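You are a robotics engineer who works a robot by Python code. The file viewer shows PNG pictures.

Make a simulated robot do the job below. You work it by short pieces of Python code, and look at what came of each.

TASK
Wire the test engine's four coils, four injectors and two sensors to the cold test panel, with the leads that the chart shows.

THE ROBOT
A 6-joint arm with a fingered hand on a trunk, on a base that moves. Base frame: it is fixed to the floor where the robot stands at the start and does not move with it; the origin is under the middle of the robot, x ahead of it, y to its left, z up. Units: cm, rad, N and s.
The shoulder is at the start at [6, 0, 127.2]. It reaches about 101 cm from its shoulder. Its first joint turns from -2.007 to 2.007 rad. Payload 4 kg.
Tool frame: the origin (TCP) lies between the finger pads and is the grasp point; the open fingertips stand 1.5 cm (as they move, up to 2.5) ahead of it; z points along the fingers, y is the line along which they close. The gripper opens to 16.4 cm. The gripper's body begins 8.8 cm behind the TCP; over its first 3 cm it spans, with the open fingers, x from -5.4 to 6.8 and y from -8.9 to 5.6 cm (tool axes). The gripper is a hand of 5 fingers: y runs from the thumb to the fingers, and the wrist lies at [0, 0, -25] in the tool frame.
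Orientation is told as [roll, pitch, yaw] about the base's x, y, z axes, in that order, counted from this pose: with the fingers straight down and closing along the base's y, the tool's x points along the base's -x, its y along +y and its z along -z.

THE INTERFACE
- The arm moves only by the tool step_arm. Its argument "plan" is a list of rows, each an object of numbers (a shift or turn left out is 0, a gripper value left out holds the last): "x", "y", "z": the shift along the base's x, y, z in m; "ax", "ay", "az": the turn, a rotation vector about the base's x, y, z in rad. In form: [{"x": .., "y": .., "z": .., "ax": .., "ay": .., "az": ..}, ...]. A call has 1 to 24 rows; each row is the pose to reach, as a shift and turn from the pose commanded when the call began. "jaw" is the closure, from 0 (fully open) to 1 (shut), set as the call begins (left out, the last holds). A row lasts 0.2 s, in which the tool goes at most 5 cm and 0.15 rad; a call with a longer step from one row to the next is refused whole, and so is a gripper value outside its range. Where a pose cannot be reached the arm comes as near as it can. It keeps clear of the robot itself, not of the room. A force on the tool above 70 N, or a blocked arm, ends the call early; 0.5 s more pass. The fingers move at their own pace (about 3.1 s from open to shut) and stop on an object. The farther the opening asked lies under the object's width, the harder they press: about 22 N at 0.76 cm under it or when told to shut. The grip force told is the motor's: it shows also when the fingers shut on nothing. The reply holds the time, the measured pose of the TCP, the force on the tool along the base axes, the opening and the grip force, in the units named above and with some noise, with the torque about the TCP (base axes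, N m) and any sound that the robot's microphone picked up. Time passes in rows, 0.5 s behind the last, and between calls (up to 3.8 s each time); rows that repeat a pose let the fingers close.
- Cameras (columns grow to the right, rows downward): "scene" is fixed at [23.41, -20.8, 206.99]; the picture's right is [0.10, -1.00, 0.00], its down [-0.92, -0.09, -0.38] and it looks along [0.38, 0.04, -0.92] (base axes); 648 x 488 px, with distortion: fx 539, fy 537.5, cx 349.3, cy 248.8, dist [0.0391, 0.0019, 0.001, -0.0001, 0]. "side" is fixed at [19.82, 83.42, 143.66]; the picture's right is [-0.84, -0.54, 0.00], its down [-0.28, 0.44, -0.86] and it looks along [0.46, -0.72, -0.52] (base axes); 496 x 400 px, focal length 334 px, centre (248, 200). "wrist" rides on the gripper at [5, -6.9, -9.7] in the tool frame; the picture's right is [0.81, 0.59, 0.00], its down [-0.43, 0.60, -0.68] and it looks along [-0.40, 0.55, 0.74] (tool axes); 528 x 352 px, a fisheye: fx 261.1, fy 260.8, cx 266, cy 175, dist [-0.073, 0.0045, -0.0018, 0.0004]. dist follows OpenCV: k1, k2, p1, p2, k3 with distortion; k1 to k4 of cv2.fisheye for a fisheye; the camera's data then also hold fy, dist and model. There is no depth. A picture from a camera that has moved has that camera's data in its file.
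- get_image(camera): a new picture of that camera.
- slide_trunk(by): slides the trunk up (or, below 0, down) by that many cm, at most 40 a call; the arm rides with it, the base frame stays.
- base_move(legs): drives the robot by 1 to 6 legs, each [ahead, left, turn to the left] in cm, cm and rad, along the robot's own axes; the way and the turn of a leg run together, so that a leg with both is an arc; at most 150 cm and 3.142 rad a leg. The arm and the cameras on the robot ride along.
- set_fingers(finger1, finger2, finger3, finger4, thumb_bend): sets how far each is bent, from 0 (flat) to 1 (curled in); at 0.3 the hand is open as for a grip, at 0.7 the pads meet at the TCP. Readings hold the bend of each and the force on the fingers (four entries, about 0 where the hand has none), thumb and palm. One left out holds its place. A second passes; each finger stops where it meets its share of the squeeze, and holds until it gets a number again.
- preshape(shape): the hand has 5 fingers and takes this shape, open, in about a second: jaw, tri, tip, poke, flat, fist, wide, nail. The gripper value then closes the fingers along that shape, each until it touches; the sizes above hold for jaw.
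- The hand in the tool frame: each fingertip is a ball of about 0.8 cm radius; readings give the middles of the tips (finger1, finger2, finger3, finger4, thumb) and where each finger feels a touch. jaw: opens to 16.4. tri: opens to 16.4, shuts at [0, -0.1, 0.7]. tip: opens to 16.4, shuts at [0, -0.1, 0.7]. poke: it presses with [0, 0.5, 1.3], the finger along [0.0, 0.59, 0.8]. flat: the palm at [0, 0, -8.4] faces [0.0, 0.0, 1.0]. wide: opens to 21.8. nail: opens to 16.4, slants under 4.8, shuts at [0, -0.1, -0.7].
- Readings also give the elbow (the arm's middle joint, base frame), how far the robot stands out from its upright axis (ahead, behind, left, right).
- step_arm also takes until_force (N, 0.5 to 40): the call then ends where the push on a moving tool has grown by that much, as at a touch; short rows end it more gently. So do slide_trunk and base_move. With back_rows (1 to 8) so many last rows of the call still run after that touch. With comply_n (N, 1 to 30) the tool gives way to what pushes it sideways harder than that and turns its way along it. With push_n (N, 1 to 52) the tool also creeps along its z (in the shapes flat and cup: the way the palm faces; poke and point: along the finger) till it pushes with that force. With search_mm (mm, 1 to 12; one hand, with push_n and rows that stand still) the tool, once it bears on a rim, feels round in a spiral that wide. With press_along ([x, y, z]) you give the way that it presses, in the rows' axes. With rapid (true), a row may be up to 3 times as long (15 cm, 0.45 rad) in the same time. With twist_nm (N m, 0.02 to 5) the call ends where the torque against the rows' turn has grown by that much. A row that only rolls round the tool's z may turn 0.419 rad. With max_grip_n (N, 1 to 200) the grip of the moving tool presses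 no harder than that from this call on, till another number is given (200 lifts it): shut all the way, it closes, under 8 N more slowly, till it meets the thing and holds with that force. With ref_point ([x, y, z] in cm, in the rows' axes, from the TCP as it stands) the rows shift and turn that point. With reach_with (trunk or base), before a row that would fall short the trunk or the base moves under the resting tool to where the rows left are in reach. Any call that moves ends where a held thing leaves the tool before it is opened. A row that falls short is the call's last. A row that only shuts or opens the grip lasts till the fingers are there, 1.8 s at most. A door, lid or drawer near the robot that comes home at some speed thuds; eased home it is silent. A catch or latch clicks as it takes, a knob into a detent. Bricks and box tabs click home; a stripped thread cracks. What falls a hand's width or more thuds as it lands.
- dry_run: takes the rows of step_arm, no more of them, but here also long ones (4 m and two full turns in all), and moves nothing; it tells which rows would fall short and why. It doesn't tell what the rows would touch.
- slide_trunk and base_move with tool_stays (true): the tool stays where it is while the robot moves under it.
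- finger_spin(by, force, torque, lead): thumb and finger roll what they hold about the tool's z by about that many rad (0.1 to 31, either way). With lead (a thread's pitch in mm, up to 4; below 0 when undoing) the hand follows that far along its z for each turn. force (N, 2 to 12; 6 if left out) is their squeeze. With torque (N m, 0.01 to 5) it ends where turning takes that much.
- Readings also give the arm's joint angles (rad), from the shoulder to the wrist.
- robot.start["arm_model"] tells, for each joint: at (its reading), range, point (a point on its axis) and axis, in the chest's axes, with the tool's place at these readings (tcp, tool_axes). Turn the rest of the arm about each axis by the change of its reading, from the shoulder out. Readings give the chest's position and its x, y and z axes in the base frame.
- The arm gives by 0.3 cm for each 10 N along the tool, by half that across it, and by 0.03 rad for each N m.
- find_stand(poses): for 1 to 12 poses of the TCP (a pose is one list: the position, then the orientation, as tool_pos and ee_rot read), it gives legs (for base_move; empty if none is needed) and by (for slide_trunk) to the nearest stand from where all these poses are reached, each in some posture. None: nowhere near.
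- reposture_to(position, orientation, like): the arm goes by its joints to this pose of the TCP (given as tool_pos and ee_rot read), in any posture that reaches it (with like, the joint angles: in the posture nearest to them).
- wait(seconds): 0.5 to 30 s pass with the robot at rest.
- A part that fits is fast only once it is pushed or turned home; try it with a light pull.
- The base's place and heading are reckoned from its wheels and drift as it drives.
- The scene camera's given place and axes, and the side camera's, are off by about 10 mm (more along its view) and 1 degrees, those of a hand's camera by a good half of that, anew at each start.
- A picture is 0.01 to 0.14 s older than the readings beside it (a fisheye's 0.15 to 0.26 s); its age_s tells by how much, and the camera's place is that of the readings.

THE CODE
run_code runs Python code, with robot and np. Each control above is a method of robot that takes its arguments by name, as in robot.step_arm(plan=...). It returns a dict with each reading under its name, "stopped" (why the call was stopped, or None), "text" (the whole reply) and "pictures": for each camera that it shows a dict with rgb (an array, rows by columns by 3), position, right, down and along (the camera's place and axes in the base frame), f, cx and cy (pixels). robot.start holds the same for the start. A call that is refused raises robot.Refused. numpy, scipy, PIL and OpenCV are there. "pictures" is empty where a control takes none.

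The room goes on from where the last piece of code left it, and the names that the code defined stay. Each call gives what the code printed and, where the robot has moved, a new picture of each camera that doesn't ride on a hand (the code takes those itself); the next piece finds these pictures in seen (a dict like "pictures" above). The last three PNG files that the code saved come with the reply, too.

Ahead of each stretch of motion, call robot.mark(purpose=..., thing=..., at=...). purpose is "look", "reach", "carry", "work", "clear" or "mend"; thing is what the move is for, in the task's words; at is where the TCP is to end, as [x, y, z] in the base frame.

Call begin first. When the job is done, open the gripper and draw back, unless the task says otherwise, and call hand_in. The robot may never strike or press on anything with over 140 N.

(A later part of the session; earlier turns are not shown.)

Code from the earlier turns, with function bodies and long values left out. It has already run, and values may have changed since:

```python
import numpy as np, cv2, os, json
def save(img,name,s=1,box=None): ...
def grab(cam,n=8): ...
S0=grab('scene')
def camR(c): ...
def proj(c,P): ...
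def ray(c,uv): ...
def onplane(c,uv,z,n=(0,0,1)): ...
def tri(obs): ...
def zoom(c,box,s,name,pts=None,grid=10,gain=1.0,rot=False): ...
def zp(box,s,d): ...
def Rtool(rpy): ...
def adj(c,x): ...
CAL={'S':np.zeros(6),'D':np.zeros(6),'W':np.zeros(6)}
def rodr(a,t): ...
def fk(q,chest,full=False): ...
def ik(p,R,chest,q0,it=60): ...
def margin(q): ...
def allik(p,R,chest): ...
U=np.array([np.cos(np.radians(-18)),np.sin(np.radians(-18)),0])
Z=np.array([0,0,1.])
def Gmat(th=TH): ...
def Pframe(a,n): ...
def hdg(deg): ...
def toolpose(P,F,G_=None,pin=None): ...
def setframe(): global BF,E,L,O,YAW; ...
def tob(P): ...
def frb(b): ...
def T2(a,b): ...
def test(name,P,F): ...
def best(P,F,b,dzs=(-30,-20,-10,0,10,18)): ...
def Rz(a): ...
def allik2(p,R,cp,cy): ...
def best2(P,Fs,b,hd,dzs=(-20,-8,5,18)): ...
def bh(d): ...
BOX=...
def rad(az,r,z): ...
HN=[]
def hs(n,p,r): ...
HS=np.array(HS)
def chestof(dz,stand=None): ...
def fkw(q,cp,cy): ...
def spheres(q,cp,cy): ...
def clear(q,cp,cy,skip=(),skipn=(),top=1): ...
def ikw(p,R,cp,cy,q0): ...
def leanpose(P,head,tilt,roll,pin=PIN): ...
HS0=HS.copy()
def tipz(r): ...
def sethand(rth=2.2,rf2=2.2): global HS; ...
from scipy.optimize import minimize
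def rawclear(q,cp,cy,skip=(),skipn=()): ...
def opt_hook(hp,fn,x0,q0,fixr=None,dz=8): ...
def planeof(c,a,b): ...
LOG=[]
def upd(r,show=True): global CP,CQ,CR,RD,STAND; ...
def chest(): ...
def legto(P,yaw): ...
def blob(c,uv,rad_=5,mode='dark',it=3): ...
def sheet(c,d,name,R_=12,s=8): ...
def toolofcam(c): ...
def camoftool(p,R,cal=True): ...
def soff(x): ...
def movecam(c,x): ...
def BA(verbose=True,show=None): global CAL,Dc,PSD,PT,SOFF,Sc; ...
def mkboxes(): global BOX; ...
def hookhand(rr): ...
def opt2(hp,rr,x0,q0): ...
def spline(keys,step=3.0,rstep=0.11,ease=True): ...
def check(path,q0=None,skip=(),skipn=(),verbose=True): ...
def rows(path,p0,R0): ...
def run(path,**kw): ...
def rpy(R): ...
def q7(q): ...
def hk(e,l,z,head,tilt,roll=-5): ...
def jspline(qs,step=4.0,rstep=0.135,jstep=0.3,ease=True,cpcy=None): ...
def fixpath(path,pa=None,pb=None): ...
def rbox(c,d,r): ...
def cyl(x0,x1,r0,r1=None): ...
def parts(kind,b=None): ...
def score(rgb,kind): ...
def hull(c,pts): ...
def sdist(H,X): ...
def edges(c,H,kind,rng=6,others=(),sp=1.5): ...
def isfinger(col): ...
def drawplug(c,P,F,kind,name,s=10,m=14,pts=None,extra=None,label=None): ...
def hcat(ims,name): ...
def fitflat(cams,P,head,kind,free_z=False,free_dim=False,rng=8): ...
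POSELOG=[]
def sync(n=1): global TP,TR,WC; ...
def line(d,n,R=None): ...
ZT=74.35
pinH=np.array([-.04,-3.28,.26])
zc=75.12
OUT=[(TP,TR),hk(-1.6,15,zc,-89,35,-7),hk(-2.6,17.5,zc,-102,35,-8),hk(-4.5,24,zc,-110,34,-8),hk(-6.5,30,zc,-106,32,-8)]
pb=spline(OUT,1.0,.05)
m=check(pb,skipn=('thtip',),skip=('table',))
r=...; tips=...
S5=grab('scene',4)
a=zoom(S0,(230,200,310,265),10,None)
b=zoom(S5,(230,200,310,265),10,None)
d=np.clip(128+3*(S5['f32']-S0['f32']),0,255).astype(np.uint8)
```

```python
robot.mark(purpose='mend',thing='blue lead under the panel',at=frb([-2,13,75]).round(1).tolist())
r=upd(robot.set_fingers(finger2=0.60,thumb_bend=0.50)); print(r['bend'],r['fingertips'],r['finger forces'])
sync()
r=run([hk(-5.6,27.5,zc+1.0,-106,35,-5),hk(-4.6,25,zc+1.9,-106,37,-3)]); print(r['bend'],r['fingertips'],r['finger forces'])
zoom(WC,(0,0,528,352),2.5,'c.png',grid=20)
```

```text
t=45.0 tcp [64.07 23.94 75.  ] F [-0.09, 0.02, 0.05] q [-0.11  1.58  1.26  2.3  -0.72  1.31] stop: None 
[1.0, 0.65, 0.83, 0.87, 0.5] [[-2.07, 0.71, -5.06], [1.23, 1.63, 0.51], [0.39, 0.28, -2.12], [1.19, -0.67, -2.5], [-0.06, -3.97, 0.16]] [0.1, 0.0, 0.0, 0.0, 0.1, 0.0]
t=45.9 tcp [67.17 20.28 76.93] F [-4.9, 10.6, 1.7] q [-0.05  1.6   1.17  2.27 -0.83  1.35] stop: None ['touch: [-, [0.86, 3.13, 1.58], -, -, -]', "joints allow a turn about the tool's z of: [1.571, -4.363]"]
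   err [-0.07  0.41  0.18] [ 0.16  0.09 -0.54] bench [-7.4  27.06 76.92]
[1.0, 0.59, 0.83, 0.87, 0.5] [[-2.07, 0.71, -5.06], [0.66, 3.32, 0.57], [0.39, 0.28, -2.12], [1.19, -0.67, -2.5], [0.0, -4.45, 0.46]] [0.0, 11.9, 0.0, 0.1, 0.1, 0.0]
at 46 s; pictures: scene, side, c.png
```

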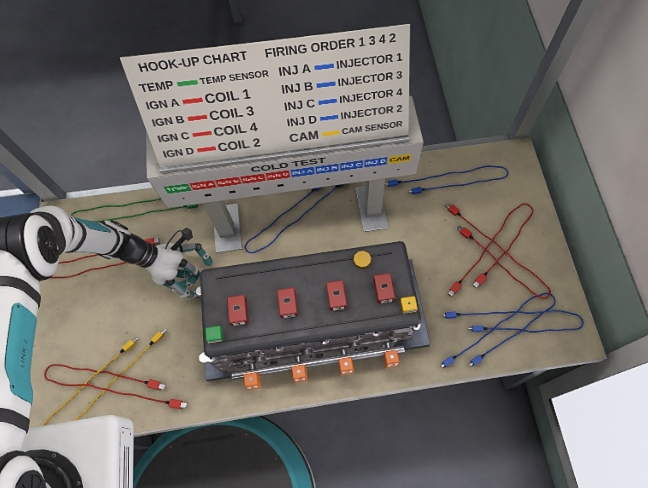

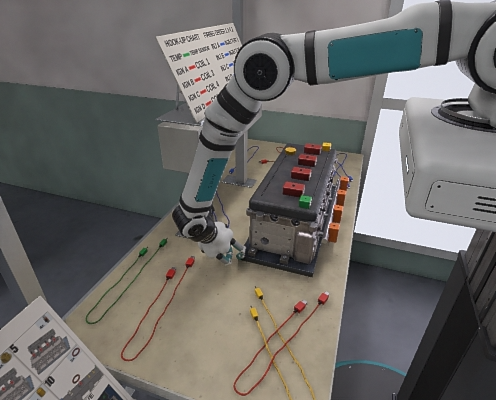

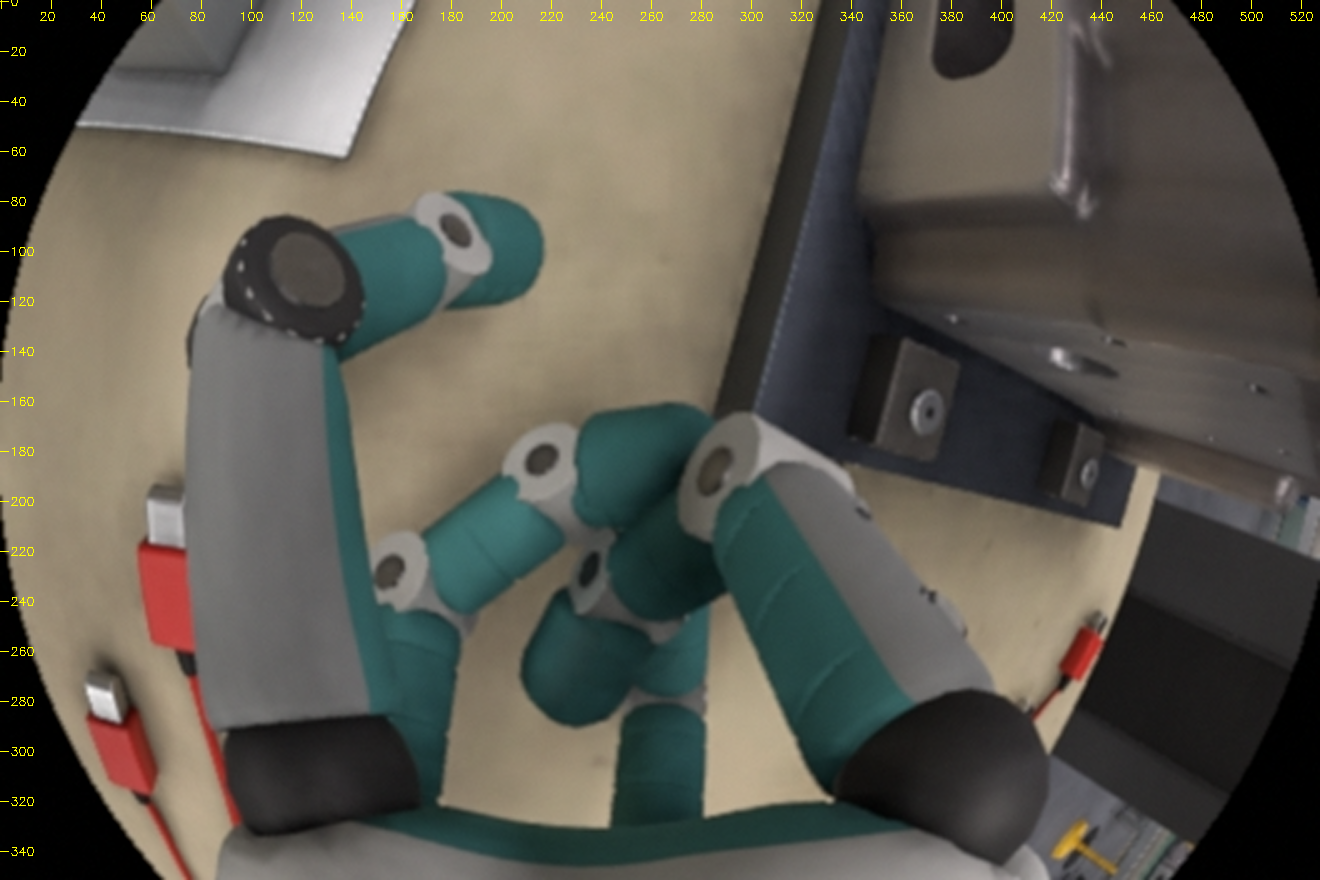

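```python
r=run(line(frb([1.6,.8,.6])-O,2)); print(r['finger forces'])
r=upd(robot.set_fingers(finger2=0.635,thumb_bend=0.62)); print(r['bend'],r['fingertips'],r['finger forces'])
sync()
def sethand(rth=2.2,rf2=2.2):
    global HS
    HS=HS0.copy()
    for n,az,r,tab in (('th',-90,rth,dict(tip=((2.2,.4),(9,.7)),dip=((3.5,-1.4),(8.5,-1.5)),pip=((4.8,-4.2),(7.3,-4.7)),pp=((4.7,-6.7),(5.9,-7)))),('f2',54,rf2,dict(tip=((2.2,.6),(9,.7)),dip=((3.2,-1.4),(8.5,-1.5)),pip=((4.3,-4.2),(7.3,-4.7)),pp=((4.4,-6.7),(5.9,-7))))):
        f=(r-2.2)/6.8
        for s,(a,b) in tab.items(): HS[HN.index(n+s),:3]=rad(az,a[0]+f*(b[0]-a[0]),a[1]+f*(b[1]-a[1]))
sethand()
cp,cy=chest(); pinC=0.45*U+0.45*Z
def opt3(hp,z,x0,q0):
    def f(x,rep=False):
        p,R=leanpose(frb([hp[0],hp[1],z]),x[0],x[1],0,pinC); q,e=ikw(p,R,cp,cy,q0)
        if rep: return np.round(x,0),q.round(2),clear(q,cp,cy,skip=('table',),top=3),clear(q,cp,cy,skip=[k for k in BOX if k!='table'],skipn=('thtip','f2tip'))
        C,r_,nm=spheres(q,cp,cy); t=(C[:,2]-r_-ZT)[[n not in('thtip','f2tip') for n in nm]].min()
        return -min(rawclear(q,cp,cy,skip=('table',)),2.5)+3*max(0,.4-t)+10*e+5*max(0,abs(q[4])-1.25)+4e-4*np.sum((x-x0)**2)
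    s=minimize(f,x0,method='Nelder-Mead',options=dict(initial_simplex=np.vstack([x0,np.array(x0)+8*np.eye(2)]),maxfev=200,xatol=.5,fatol=.02))
    return f(s.x,True)
for z in (ZT+.8,ZT+1.8):
  for hp in ((-1.4,12.6),(-2.5,13),(-3.5,14),(-3.5,17),(-4.5,17),(-4.5,20),(-4.5,23),(-5,27)):
    print(round(z,1),hp,opt3(hp,z,np.array([-88,35.]),[.2,1.5,1.4,1.6,-.6,1.3]))
```

```text
t=46.8 tcp [68.89 20.98 77.45] F [0.3, 0.3, 0.7] q [-0.06  1.61  1.11  2.3  -0.86  1.3 ] stop: None ["joints allow a turn about the tool's z of: [1.571, -4.189]"]
   err [ 0.22 -0.45 -0.03] [-0.4  -0.01  0.58] bench [-5.7  27.37 77.49]
[0.1, 0.1, 0.1, 0.1, 0.0, 0.0]
t=47.9 tcp [68.87 21.02 77.44] F [-0.08, 0.16, -0.19] q [-0.06  1.61  1.11  2.29 -0.86  1.3 ] stop: None 
[1.0, 0.63, 0.83, 0.87, 0.62] [[-2.07, 0.71, -5.06], [1.3, 1.85, 0.6], [0.39, 0.28, -2.12], [1.19, -0.67, -2.5], [-0.02, -2.23, 0.36]] [0.0, 0.0, 0.0, 0.0, 0.1, 0.1]
75.1 (-1.4, 12.6) (array([-73.,  34.]), array([ 0.24,  1.61,  1.19,  1.58, -0.49,  1.24]), [(1.4, 'postL', 'thpp'), (1.5, 'engine', 'wrist'), (1.9, 'elugs', 'wrist')], (1.1, 'table', 'f3dip'))
75.1 (-2.5, 13) (array([-77.,  33.]), array([ 0.22,  1.61,  1.2 ,  1.67, -0.52,  1.24]), [(1.9, 'panel', 'wrist'), (1.9, 'postL', 'cam'), (2.0, 'elugs', 'hous')], (1.1, 'table', 'f3dip'))
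75.1 (-3.5, 14) (array([-82.,  34.]), array([ 0.2 ,  1.61,  1.2 ,  1.76, -0.56,  1.26]), [(1.9, 'panel', 'wrist'), (1.9, 'postL', 'cam'), (2.0, 'elugs', 'kn')], (1.1, 'table', 'f4dip'))
75.1 (-3.5, 17) (array([-76.,  44.]), array([ 0.08,  1.66,  1.23,  1.51, -0.72,  1.51]), [(1.2, 'elugs', 'kn'), (1.2, 'postL', 'cam'), (1.7, 'engine', 'kn')], (0.4, 'table', 'f3pip'))
75.1 (-4.5, 17) (array([-106.,   36.]), array([ 0.12,  1.71,  0.96,  2.23, -0.83,  1.22]), [(1.8, 'panel', 'wrist'), (1.8, 'postL', 'cam'), (2.4, 'ebase', 'f2dip')], (0.9, 'table', 'f3dip'))
75.1 (-4.5, 20) (array([-88.,  45.]), array([ 0.01,  1.7 ,  1.11,  1.84, -0.82,  1.43]), [(1.6, 'elugs', 'kn'), (1.6, 'postL', 'cam'), (2.0, 'ebase', 'f2dip')], (0.4, 'table', 'f3pip'))
75.1 (-4.5, 23) (array([-98.,  44.]), array([-0.04,  1.75,  0.96,  2.11, -0.93,  1.34]), [(2.2, 'ebase', 'f2dip'), (2.2, 'postL', 'cam'), (2.4, 'elugs', 'f2pip')], (0.5, 'table', 'f3pip'))
75.1 (-5, 27) (array([-111.,   43.]), array([-0.09,  1.83,  0.75,  2.37, -1.09,  1.31]), [(2.5, 'ebase', 'f2dip'), (4.3, 'elugs', 'f2tip'), (4.3, 'postL', 'cam')], (0.6, 'table', 'f3dip'))
76.1 (-1.4, 12.6) (array([-71.,  34.]), array([ 0.24,  1.58,  1.24,  1.54, -0.48,  1.26]), [(1.5, 'engine', 'wrist'), (1.5, 'panel', 'wrist'), (1.5, 'postL', 'thpp')], (2.1, 'table', 'f3dip'))
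76.1 (-2.5, 13) (array([-75.,  34.]), array([ 0.23,  1.57,  1.25,  1.59, -0.51,  1.29]), [(1.7, 'panel', 'wrist'), (1.7, 'postL', 'cam'), (1.8, 'elugs', 'hous')], (2.1, 'table', 'f3dip'))
76.1 (-3.5, 14) (array([-79.,  34.]), array([ 0.2 ,  1.57,  1.26,  1.67, -0.54,  1.3 ]), [(1.7, 'elugs', 'hous'), (1.7, 'panel', 'wrist'), (1.7, 'postL', 'cam')], (2.1, 'table', 'f4dip'))
76.1 (-3.5, 17) (array([-80.,  54.]), array([ 0.02,  1.74,  1.12,  1.59, -0.91,  1.52]), [(1.3, 'elugs', 'kn'), (1.3, 'postL', 'cam'), (1.9, 'engine', 'kn')], (0.5, 'table', 'f3pip'))
76.1 (-4.5, 17) (array([-89.,  39.]), array([ 0.1 ,  1.62,  1.19,  1.84, -0.71,  1.37]), [(1.4, 'elugs', 'kn'), (1.4, 'postL', 'cam'), (1.9, 'engine', 'kn')], (1.8, 'table', 'f3dip'))
76.1 (-4.5, 20) (array([-94.,  54.]), array([-0.04,  1.81,  0.92,  1.93, -1.04,  1.4 ]), [(2.0, 'elugs', 'f2pip'), (2.0, 'postL', 'cam'), (2.5, 'ebase', 'f2dip')], (0.4, 'table', 'f3pip'))
76.1 (-4.5, 23) (array([-98.,  46.]), array([-0.05,  1.74,  0.97,  2.1 , -0.97,  1.36]), [(2.5, 'elugs', 'f2pip'), (2.5, 'postL', 'cam'), (2.6, 'ebase', 'f2dip')], (1.2, 'table', 'f3pip'))
76.1 (-5, 27) (array([-103.,   39.]), array([-0.08,  1.67,  1.03,  2.26, -0.89,  1.34]), [(2.5, 'ebase', 'f2dip'), (4.1, 'elugs', 'f2tip'), (4.4, 'postL', 'cam')], (1.8, 'table', 'f3dip'))
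at 48 s; pictures: scene, side
```

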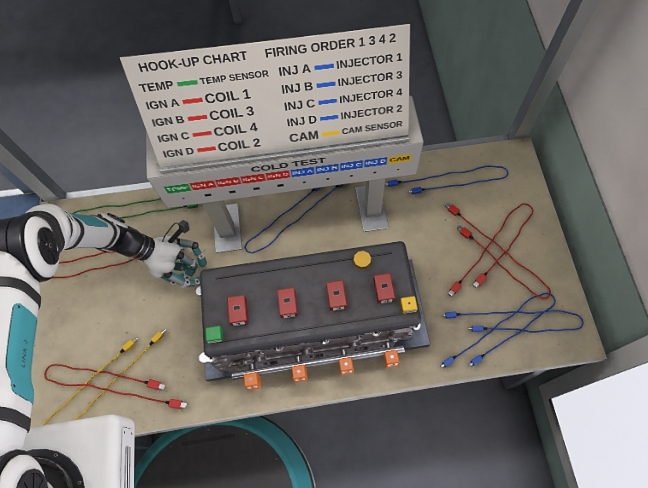

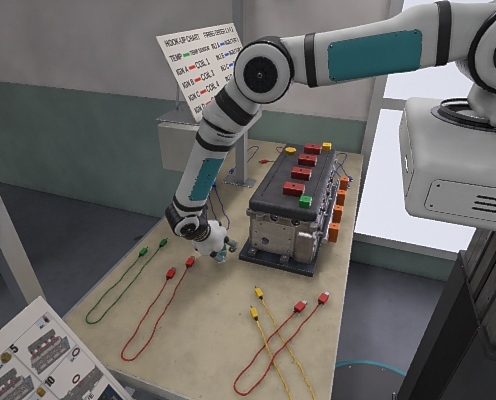

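```python
def pk(e,l,z,head,tilt,roll=0): return leanpose(frb([e,l,z]),head,tilt,roll,pinC)
z1=ZT+1.8
pb=spline([(TP,TR),pk(-4.7,22,z1+.3,-100,38),pk(-4.5,17,z1,-95,38),pk(-3.5,14,z1,-81,35),pk(-1.6,12.2,z1,-74,34)],1.0,.05); m=check(pb,skip=('table',))
if m[1][0]>.9:
    r=run(pb,until_force=5); W6=sync(2)
    tips=np.array(r['fingertips'])@TR.T+TP; print(tob(tips[[1,4]]))
    foot=tips[[1,4]]*[1,1,0]+[0,0,ZT+.2]
    zoom(W6,(130,30,380,230),5,'c.png',proj(adj(W6,CAL['W']),np.vstack([foot,foot.mean(0)])),grid=10)
```

```text
rows 19 margin 0.55 dq 0.06 q end [ 0.24  1.59  1.22  1.59 -0.51  1.25] min clear [(1.3, 'panel', 'wrist', 18), (1.3, 'postL', 'cam', 10)] end (1.3, 'panel', 'wrist', 18)
t=55.3 tcp [76.14  7.89 75.95] F [-0.4, 0.4, -0.1] q [ 0.23  1.58  1.22  1.61 -0.51  1.24] stop: None ["joints allow a turn about the tool's z of: [1.745, -4.189]"]
   err [ 0.    0.1  -0.21] [ 0.01  0.18 -0.09] bench [-1.74 12.9  76.06]
[[-3.58 11.45 75.94]
 [ 0.38 12.68 75.99]]
at 55 s; pictures: scene, side, c.png
```

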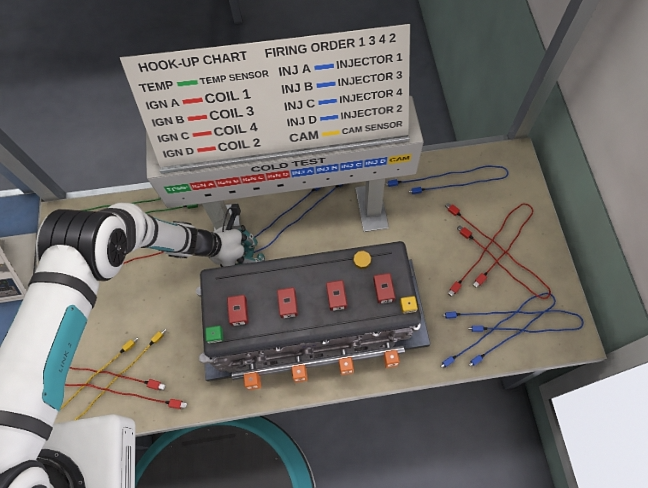

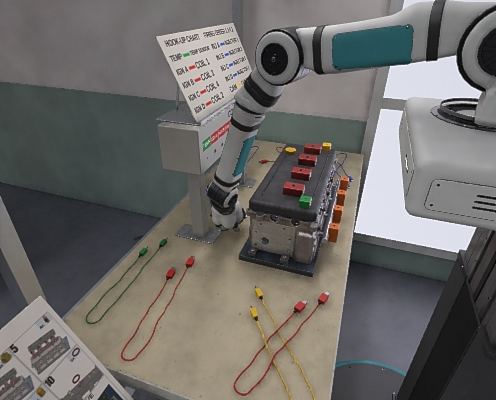

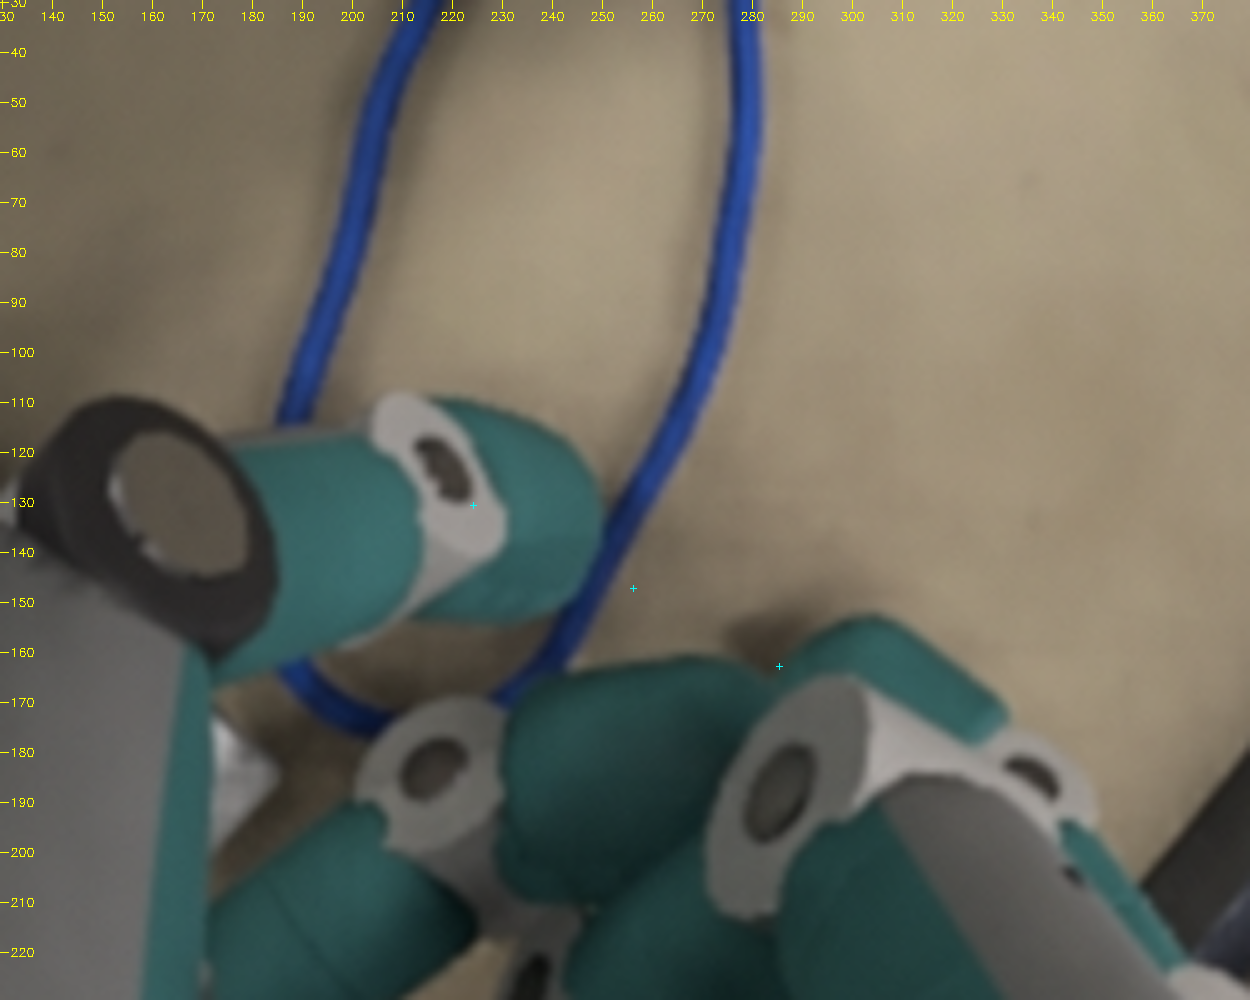

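```python
d=frb([.5,-.25,-.62])-O
r=run(line(d,4),until_force=3)
tips=np.array(r['fingertips'])@TR.T+TP; print(tob(tips[[1,4]]))
r=upd(robot.set_fingers(finger2=0.76,thumb_bend=0.76)); print(r['bend'],r['fingertips'],r['finger forces'],r['grip_force'])
r=upd(robot.wait(seconds=.6)); print(r['bend'],r['fingertips'],r['finger forces'],r['grip_force'])
sync(2); tips=np.array(r['fingertips'])@TR.T+TP; print(tob(tips[[1,4]]))
zoom(WC,(130,30,380,230),5,'c.png',proj(adj(WC,CAL['W']),tips[[1,4]]),grid=10)
```

```text
t=56.5 tcp [76.74  7.83 75.55] F [0.6, -0.8, -0.4] q [ 0.24  1.61  1.17  1.64 -0.51  1.2 ] stop: None ["joints allow a turn about the tool's z of: [1.745, -4.189]"]
   err [-0.02 -0.04  0.02] [-0.03 -0.15  0.  ] bench [-1.28 12.61 75.46]
[[-3.11 11.16 75.33]
 [ 0.85 12.39 75.4 ]]
t=57.8 tcp [76.71  7.83 75.55] F [-0.02, -0.19, -0.02] q [ 0.24  1.61  1.17  1.64 -0.51  1.2 ] stop: None 
[1.0, 0.7, 0.83, 0.87, 0.75] [[-2.07, 0.71, -5.06], [0.52, 0.77, 0.46], [0.39, 0.28, -2.12], [1.26, -0.45, -2.49], [-0.02, -0.21, 0.14]] [0.1, 0.0, 0.0, 0.1, 0.1, 0.0] 0.0
t=58.4 tcp [76.71  7.82 75.55] F [-0.2, -0.16, -0.4] q [ 0.24  1.61  1.17  1.64 -0.51  1.2 ] stop: None 
[1.0, 0.7, 0.83, 0.87, 0.73] [[-2.07, 0.71, -5.06], [0.51, 0.71, 0.5], [0.39, 0.28, -2.12], [1.26, -0.45, -2.49], [-0.02, -0.21, 0.14]] [0.0, 0.0, 0.1, 0.0, 0.0, 0.0] 0.0
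[[-1.98 11.9  75.18]
 [-1.08 12.55 75.36]]
at 58 s; pictures: scene, side, c.png
```

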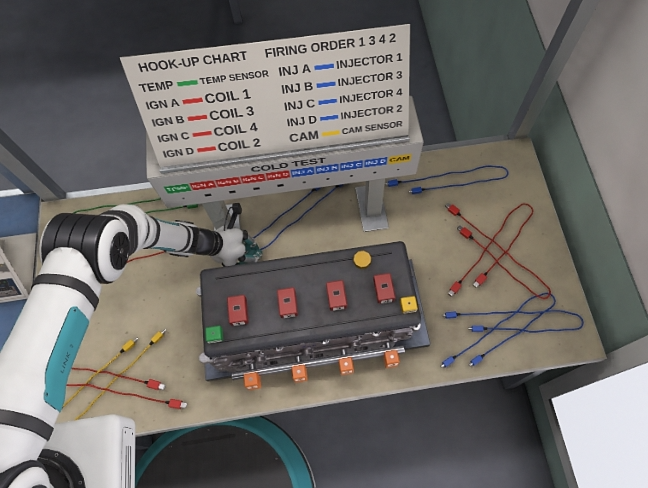

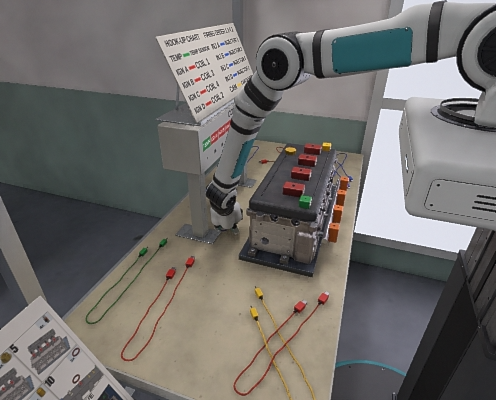

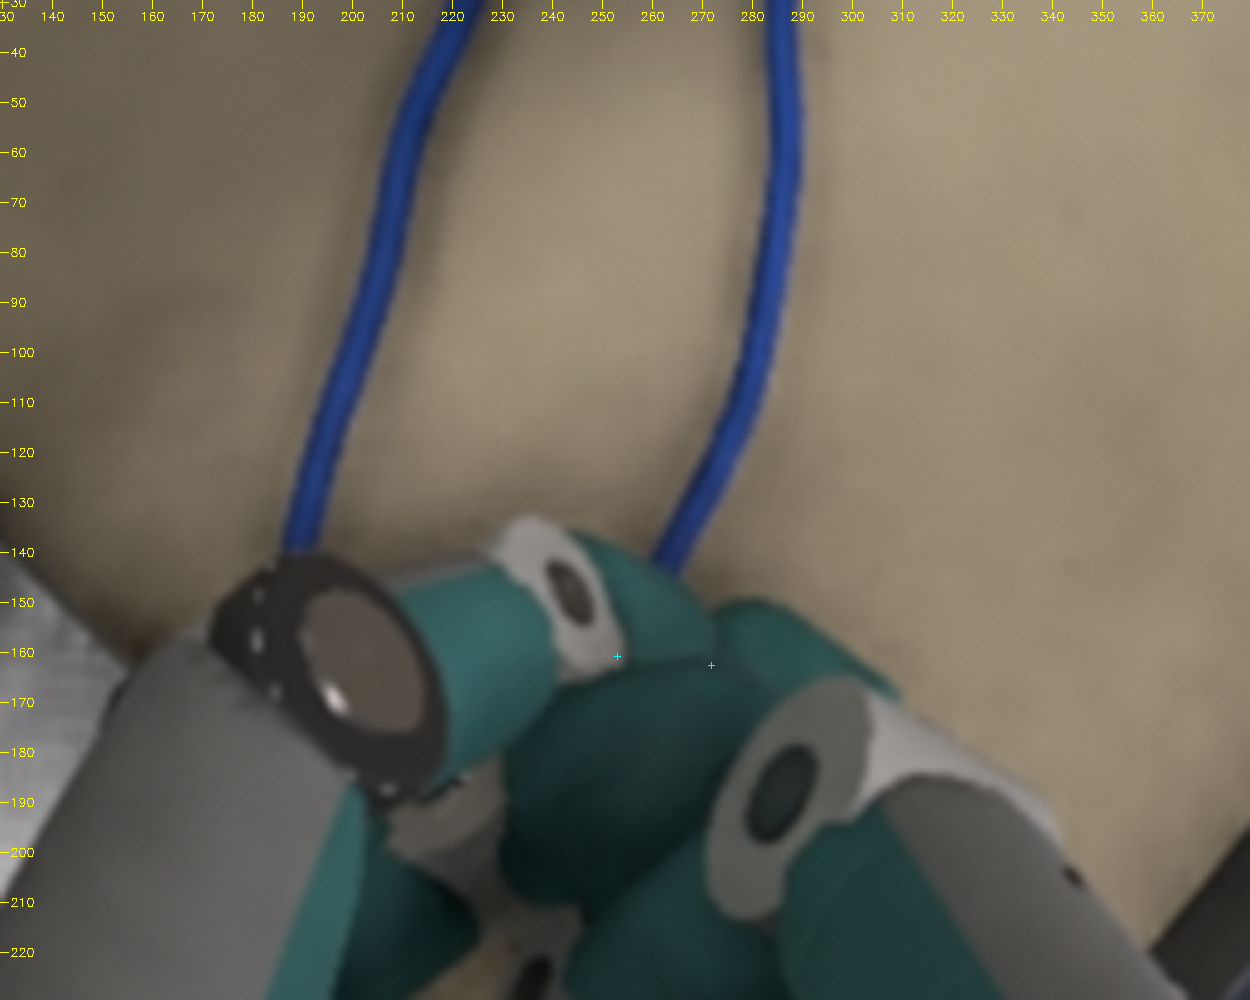

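```python
pinC=np.array([.25,.25,.33]); P0=tob(TP+TR@pinC); print(P0); z1=P0[2]
path=[(TP,TR)]*3+spline([(TP,TR),pk(-2.3,13.4,z1,-77,34),pk(-3.3,15,z1,-84,35)],.6,.04)
check(path,skip=('table',))
r=run(path,push_n=4,press_along=[0,0,-1]); print(r['bend'],r['fingertips'],r['finger forces'])
tips=np.array(r['fingertips'])@TR.T+TP; print(tob(tips[[1,4]]))
zoom(WC,(130,0,380,230),5,'c.png',proj(adj(WC,CAL['W']),tips[[1,4]]),grid=10)
S5=grab('scene',2); hcat([zoom(S0,(230,170,350,265),7,None),zoom(S5,(230,170,350,265),7,None)],'a.png')
```

```text
[-1.53 12.22 75.26]
rows 10 margin 0.81 dq 0.04 q end [ 0.17  1.62  1.16  1.82 -0.6   1.25] min clear [(0.8, 'postL', 'cam', 9), (0.9, 'postL', 'cam', 8)] end (0.8, 'postL', 'cam', 9)
t=60.9 tcp [74.64  9.94 75.34] F [3.2, -4.3, 5.6] q [ 0.17  1.62  1.16  1.81 -0.6   1.26] stop: None ["joints allow a turn about the tool's z of: [1.745, -4.189]"]
   err [ 0.3  -0.07 -0.14] [ 0.06 -0.43 -0.07] bench [-2.75 15.21 75.3 ]
[1.0, 0.71, 0.83, 0.87, 0.74] [[-2.07, 0.71, -5.06], [0.51, 0.71, 0.5], [0.29, 0.25, -2.18], [1.26, -0.45, -2.49], [-0.01, -0.28, 0.2]] [0.0, 0.0, 0.0, 0.0, 0.0, 0.0]
[[-3.52 14.63 75.04]
 [-2.46 15.07 75.19]]
at 61 s; pictures: scene, side, c.png, a.png
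```

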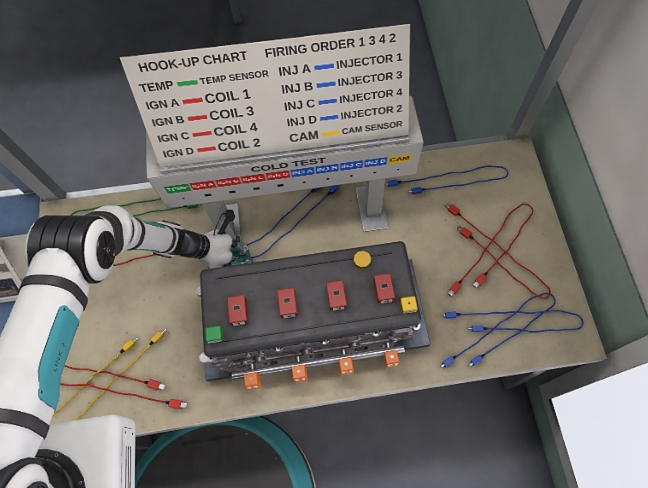

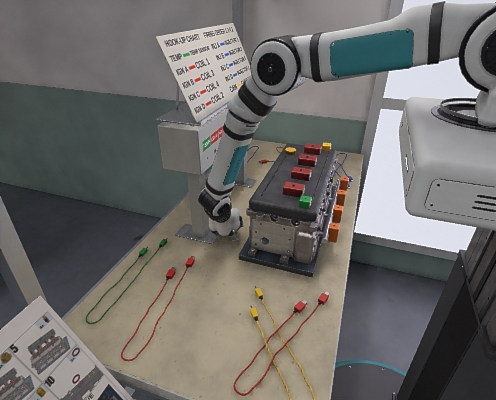

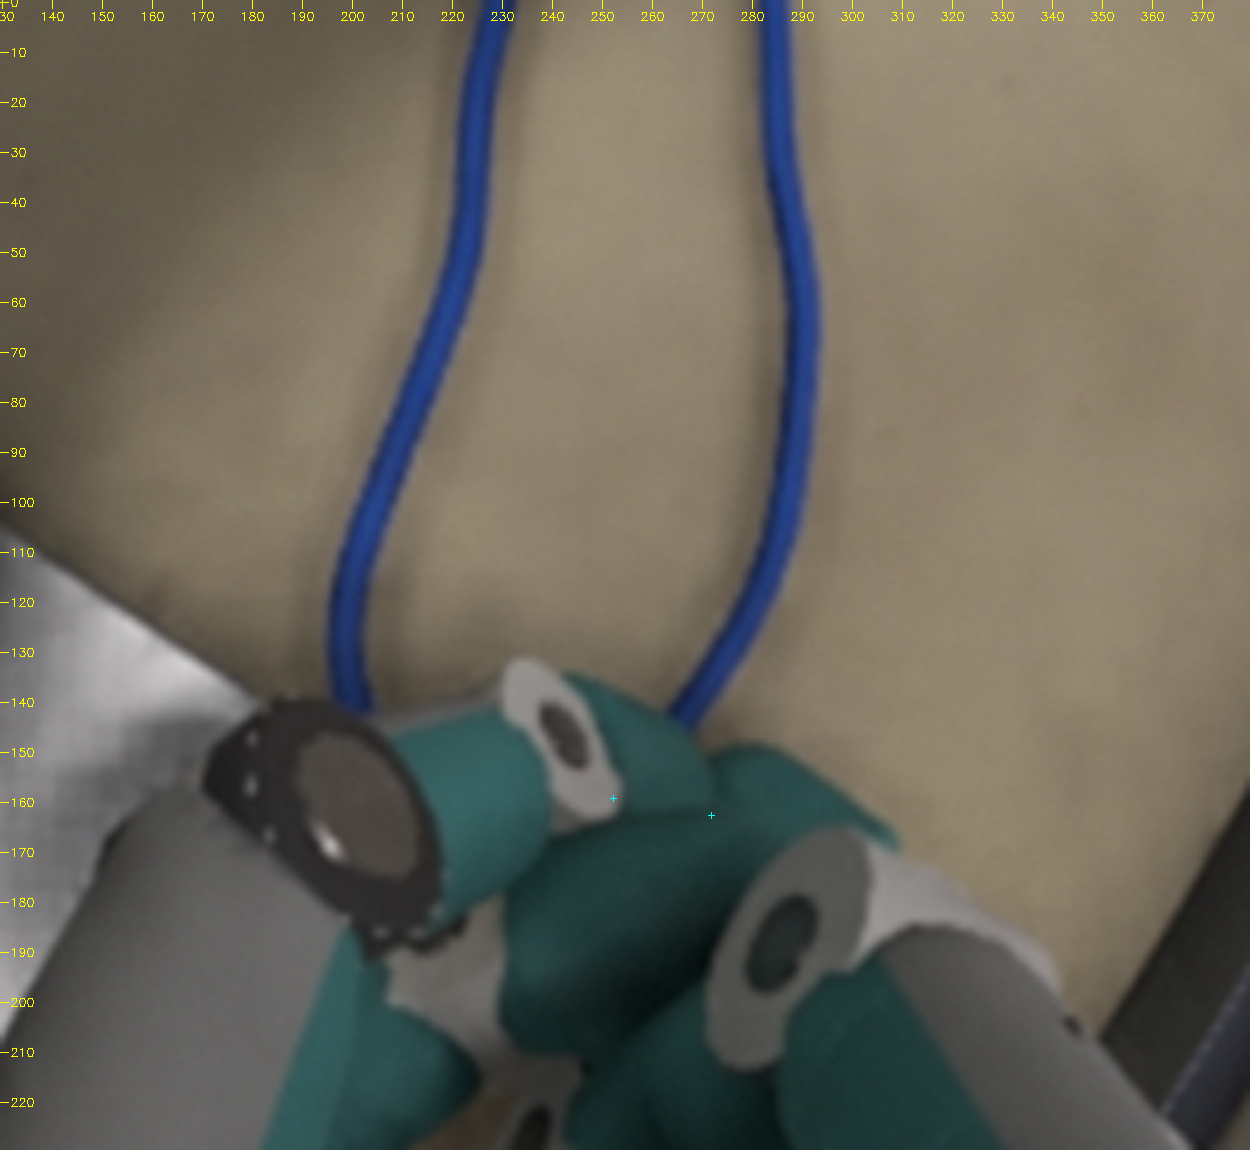

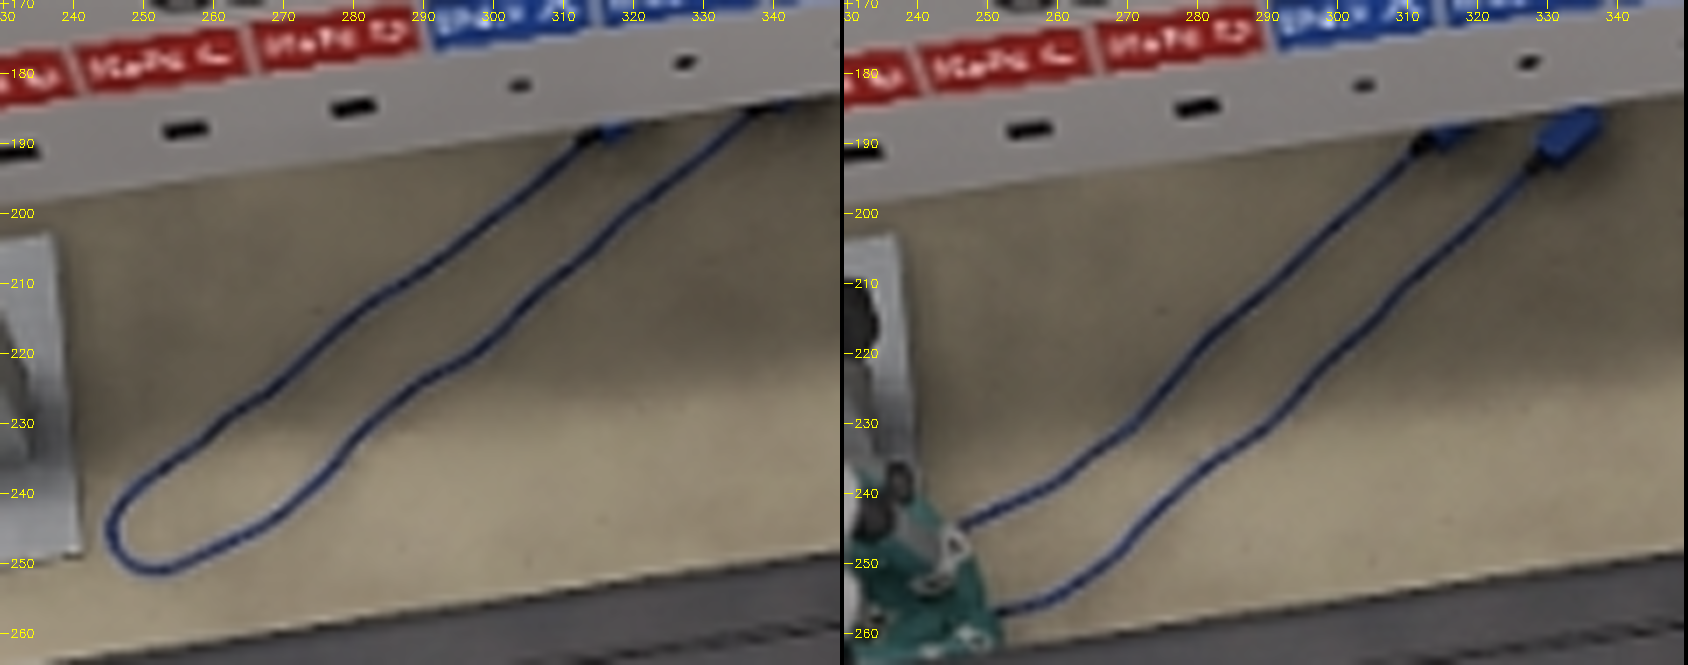

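```python
robot.mark(purpose='work',thing='blue lead under the panel',at=frb([-12,58,75.3]).round(1).tolist())
P0=tob(TP+TR@pinC); z1=P0[2]
path=spline([(TP,TR),pk(-4.4,16.6,z1,-97,36),pk(-5.0,19,z1,-102,37),pk(-5.2,23,z1,-103,37),pk(-6,29,z1,-102,35),pk(-9,37,z1,-98,33)],1.3,.07)
m=check(path,skip=('table',))
if m[1][0]>.7:
    r=run(path,push_n=3.5,press_along=[0,0,-1]); print(r['bend'],r['fingertips'],r['finger forces'])
    zoom(WC,(0,0,528,352),2.5,'c.png',grid=20)
    S5=grab('scene',2); zoom(S5,(100,170,350,330),5,'a.png')
```

```text
rows 21 margin 0.57 dq 0.08 q end [-0.24  1.59  1.24  2.29 -0.74  1.45] min clear [(1.0, 'postL', 'cam', 0), (1.2, 'postL', 'cam', 1)] end (8.6, 'ebase', 'f2tip', 20)
t=65.6 tcp [63.35 29.93 75.24] F [1.3, -1.9, 3.8] q [-0.24  1.58  1.25  2.29 -0.73  1.45] stop: None ["joints allow a turn about the tool's z of: [1.571, -4.363]"]
   err [-0.11  0.24 -0.08] [0.09 0.21 0.21] bench [-8.69 37.52 75.23]
[1.0, 0.71, 0.83, 0.87, 0.71] [[-2.07, 0.71, -5.06], [0.51, 0.71, 0.5], [0.29, 0.25, -2.18], [1.26, -0.45, -2.49], [0.01, -0.17, 0.05]] [0.1, 0.1, 0.1, 0.1, 0.1, 0.0]
at 66 s; pictures: scene, side, c.png, a.png
```

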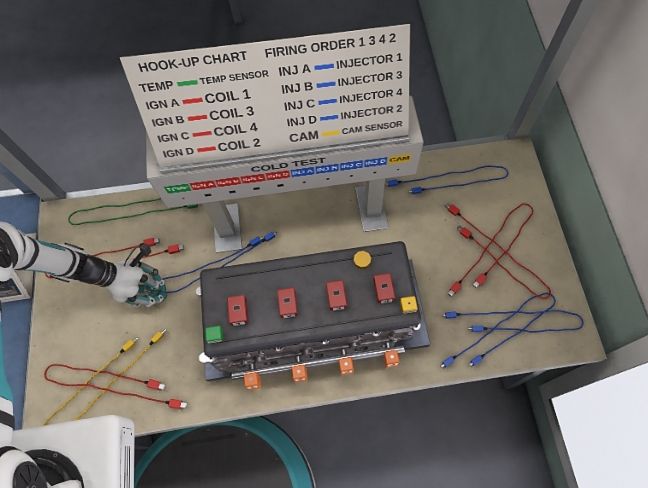

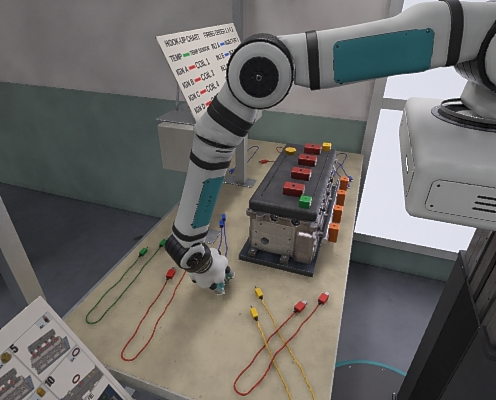

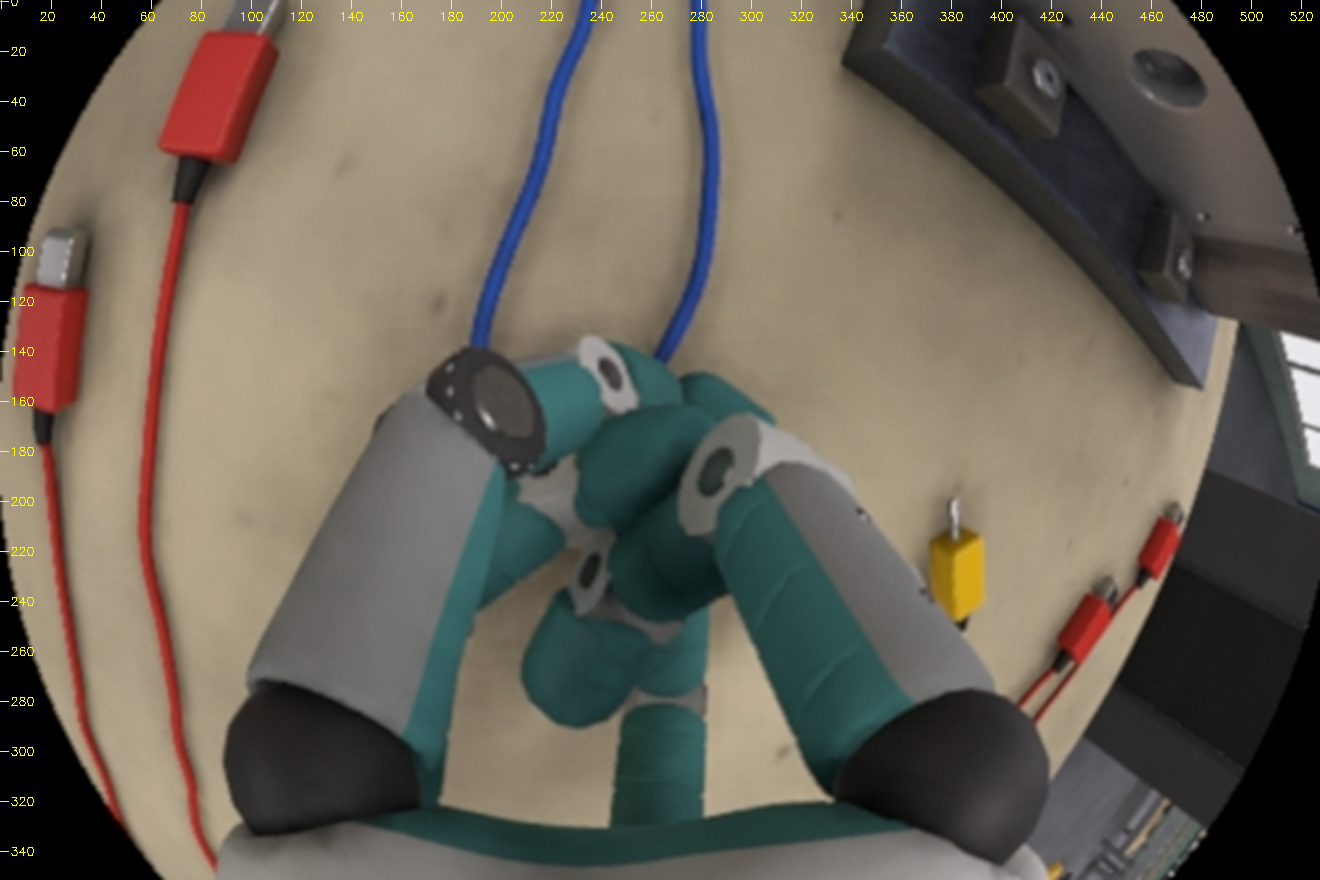

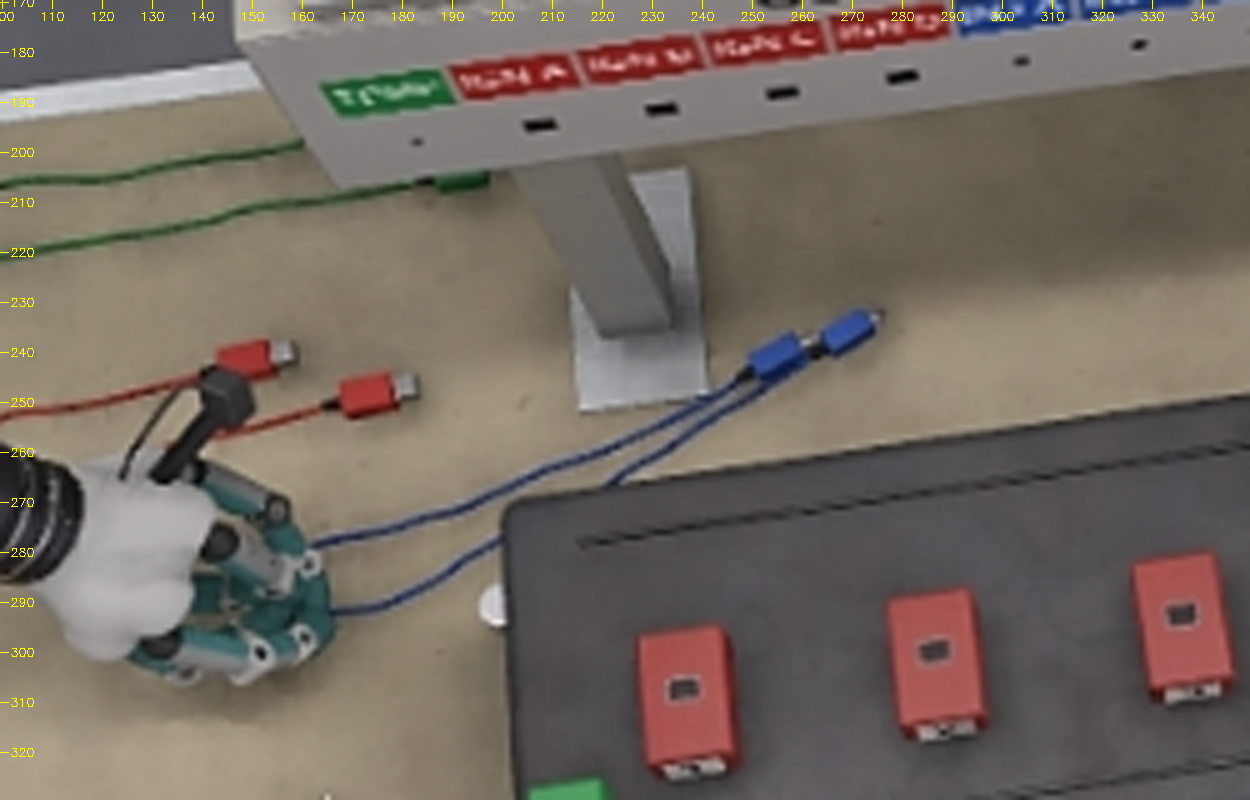

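```python
P0=tob(TP+TR@pinC); z1=P0[2]
path=spline([(TP,TR),pk(-12.5,41,z1,-92,32),pk(-14.5,50,z1,-86,31),pk(-14.5,62.5,z1,-84,30)],1.6,.07)
m=check(path,skip=('table',))
if m[1][0]>.7 and m[0]>.1:
    r=run(path,push_n=3.5,press_along=[0,0,-1]); print(r['bend'],r['fingertips'],r['finger forces'])
    S5=grab('scene',2); zoom(S5,(30,170,280,350),5,'a.png')
```

```text
rows 18 margin 0.31 dq 0.05 q end [-0.73  1.62  1.11  2.55 -0.82  1.43] min clear [(6.6, 'board', 'kn', 17), (6.9, 'board', 'kn', 16)] end (6.6, 'board', 'kn', 17)
t=69.5 tcp [51.68 53.25 75.26] F [0.1, -2.6, 5.6] q [-0.73  1.62  1.12  2.56 -0.82  1.43] stop: None ["joints allow a turn about the tool's z of: [1.571, -4.363]"]
   err [-0.07  0.03  0.06] [-0.15  0.02 -0.19] bench [-14.28  62.88  75.3 ]
[1.0, 0.7, 0.83, 0.87, 0.74] [[-2.07, 0.71, -5.06], [0.51, 0.71, 0.5], [0.29, 0.25, -2.18], [1.26, -0.45, -2.49], [0.01, -0.17, 0.05]] [0.0, 0.1, 0.0, 0.0, 0.0, 0.0]
at 70 s; pictures: scene, side, a.png
```

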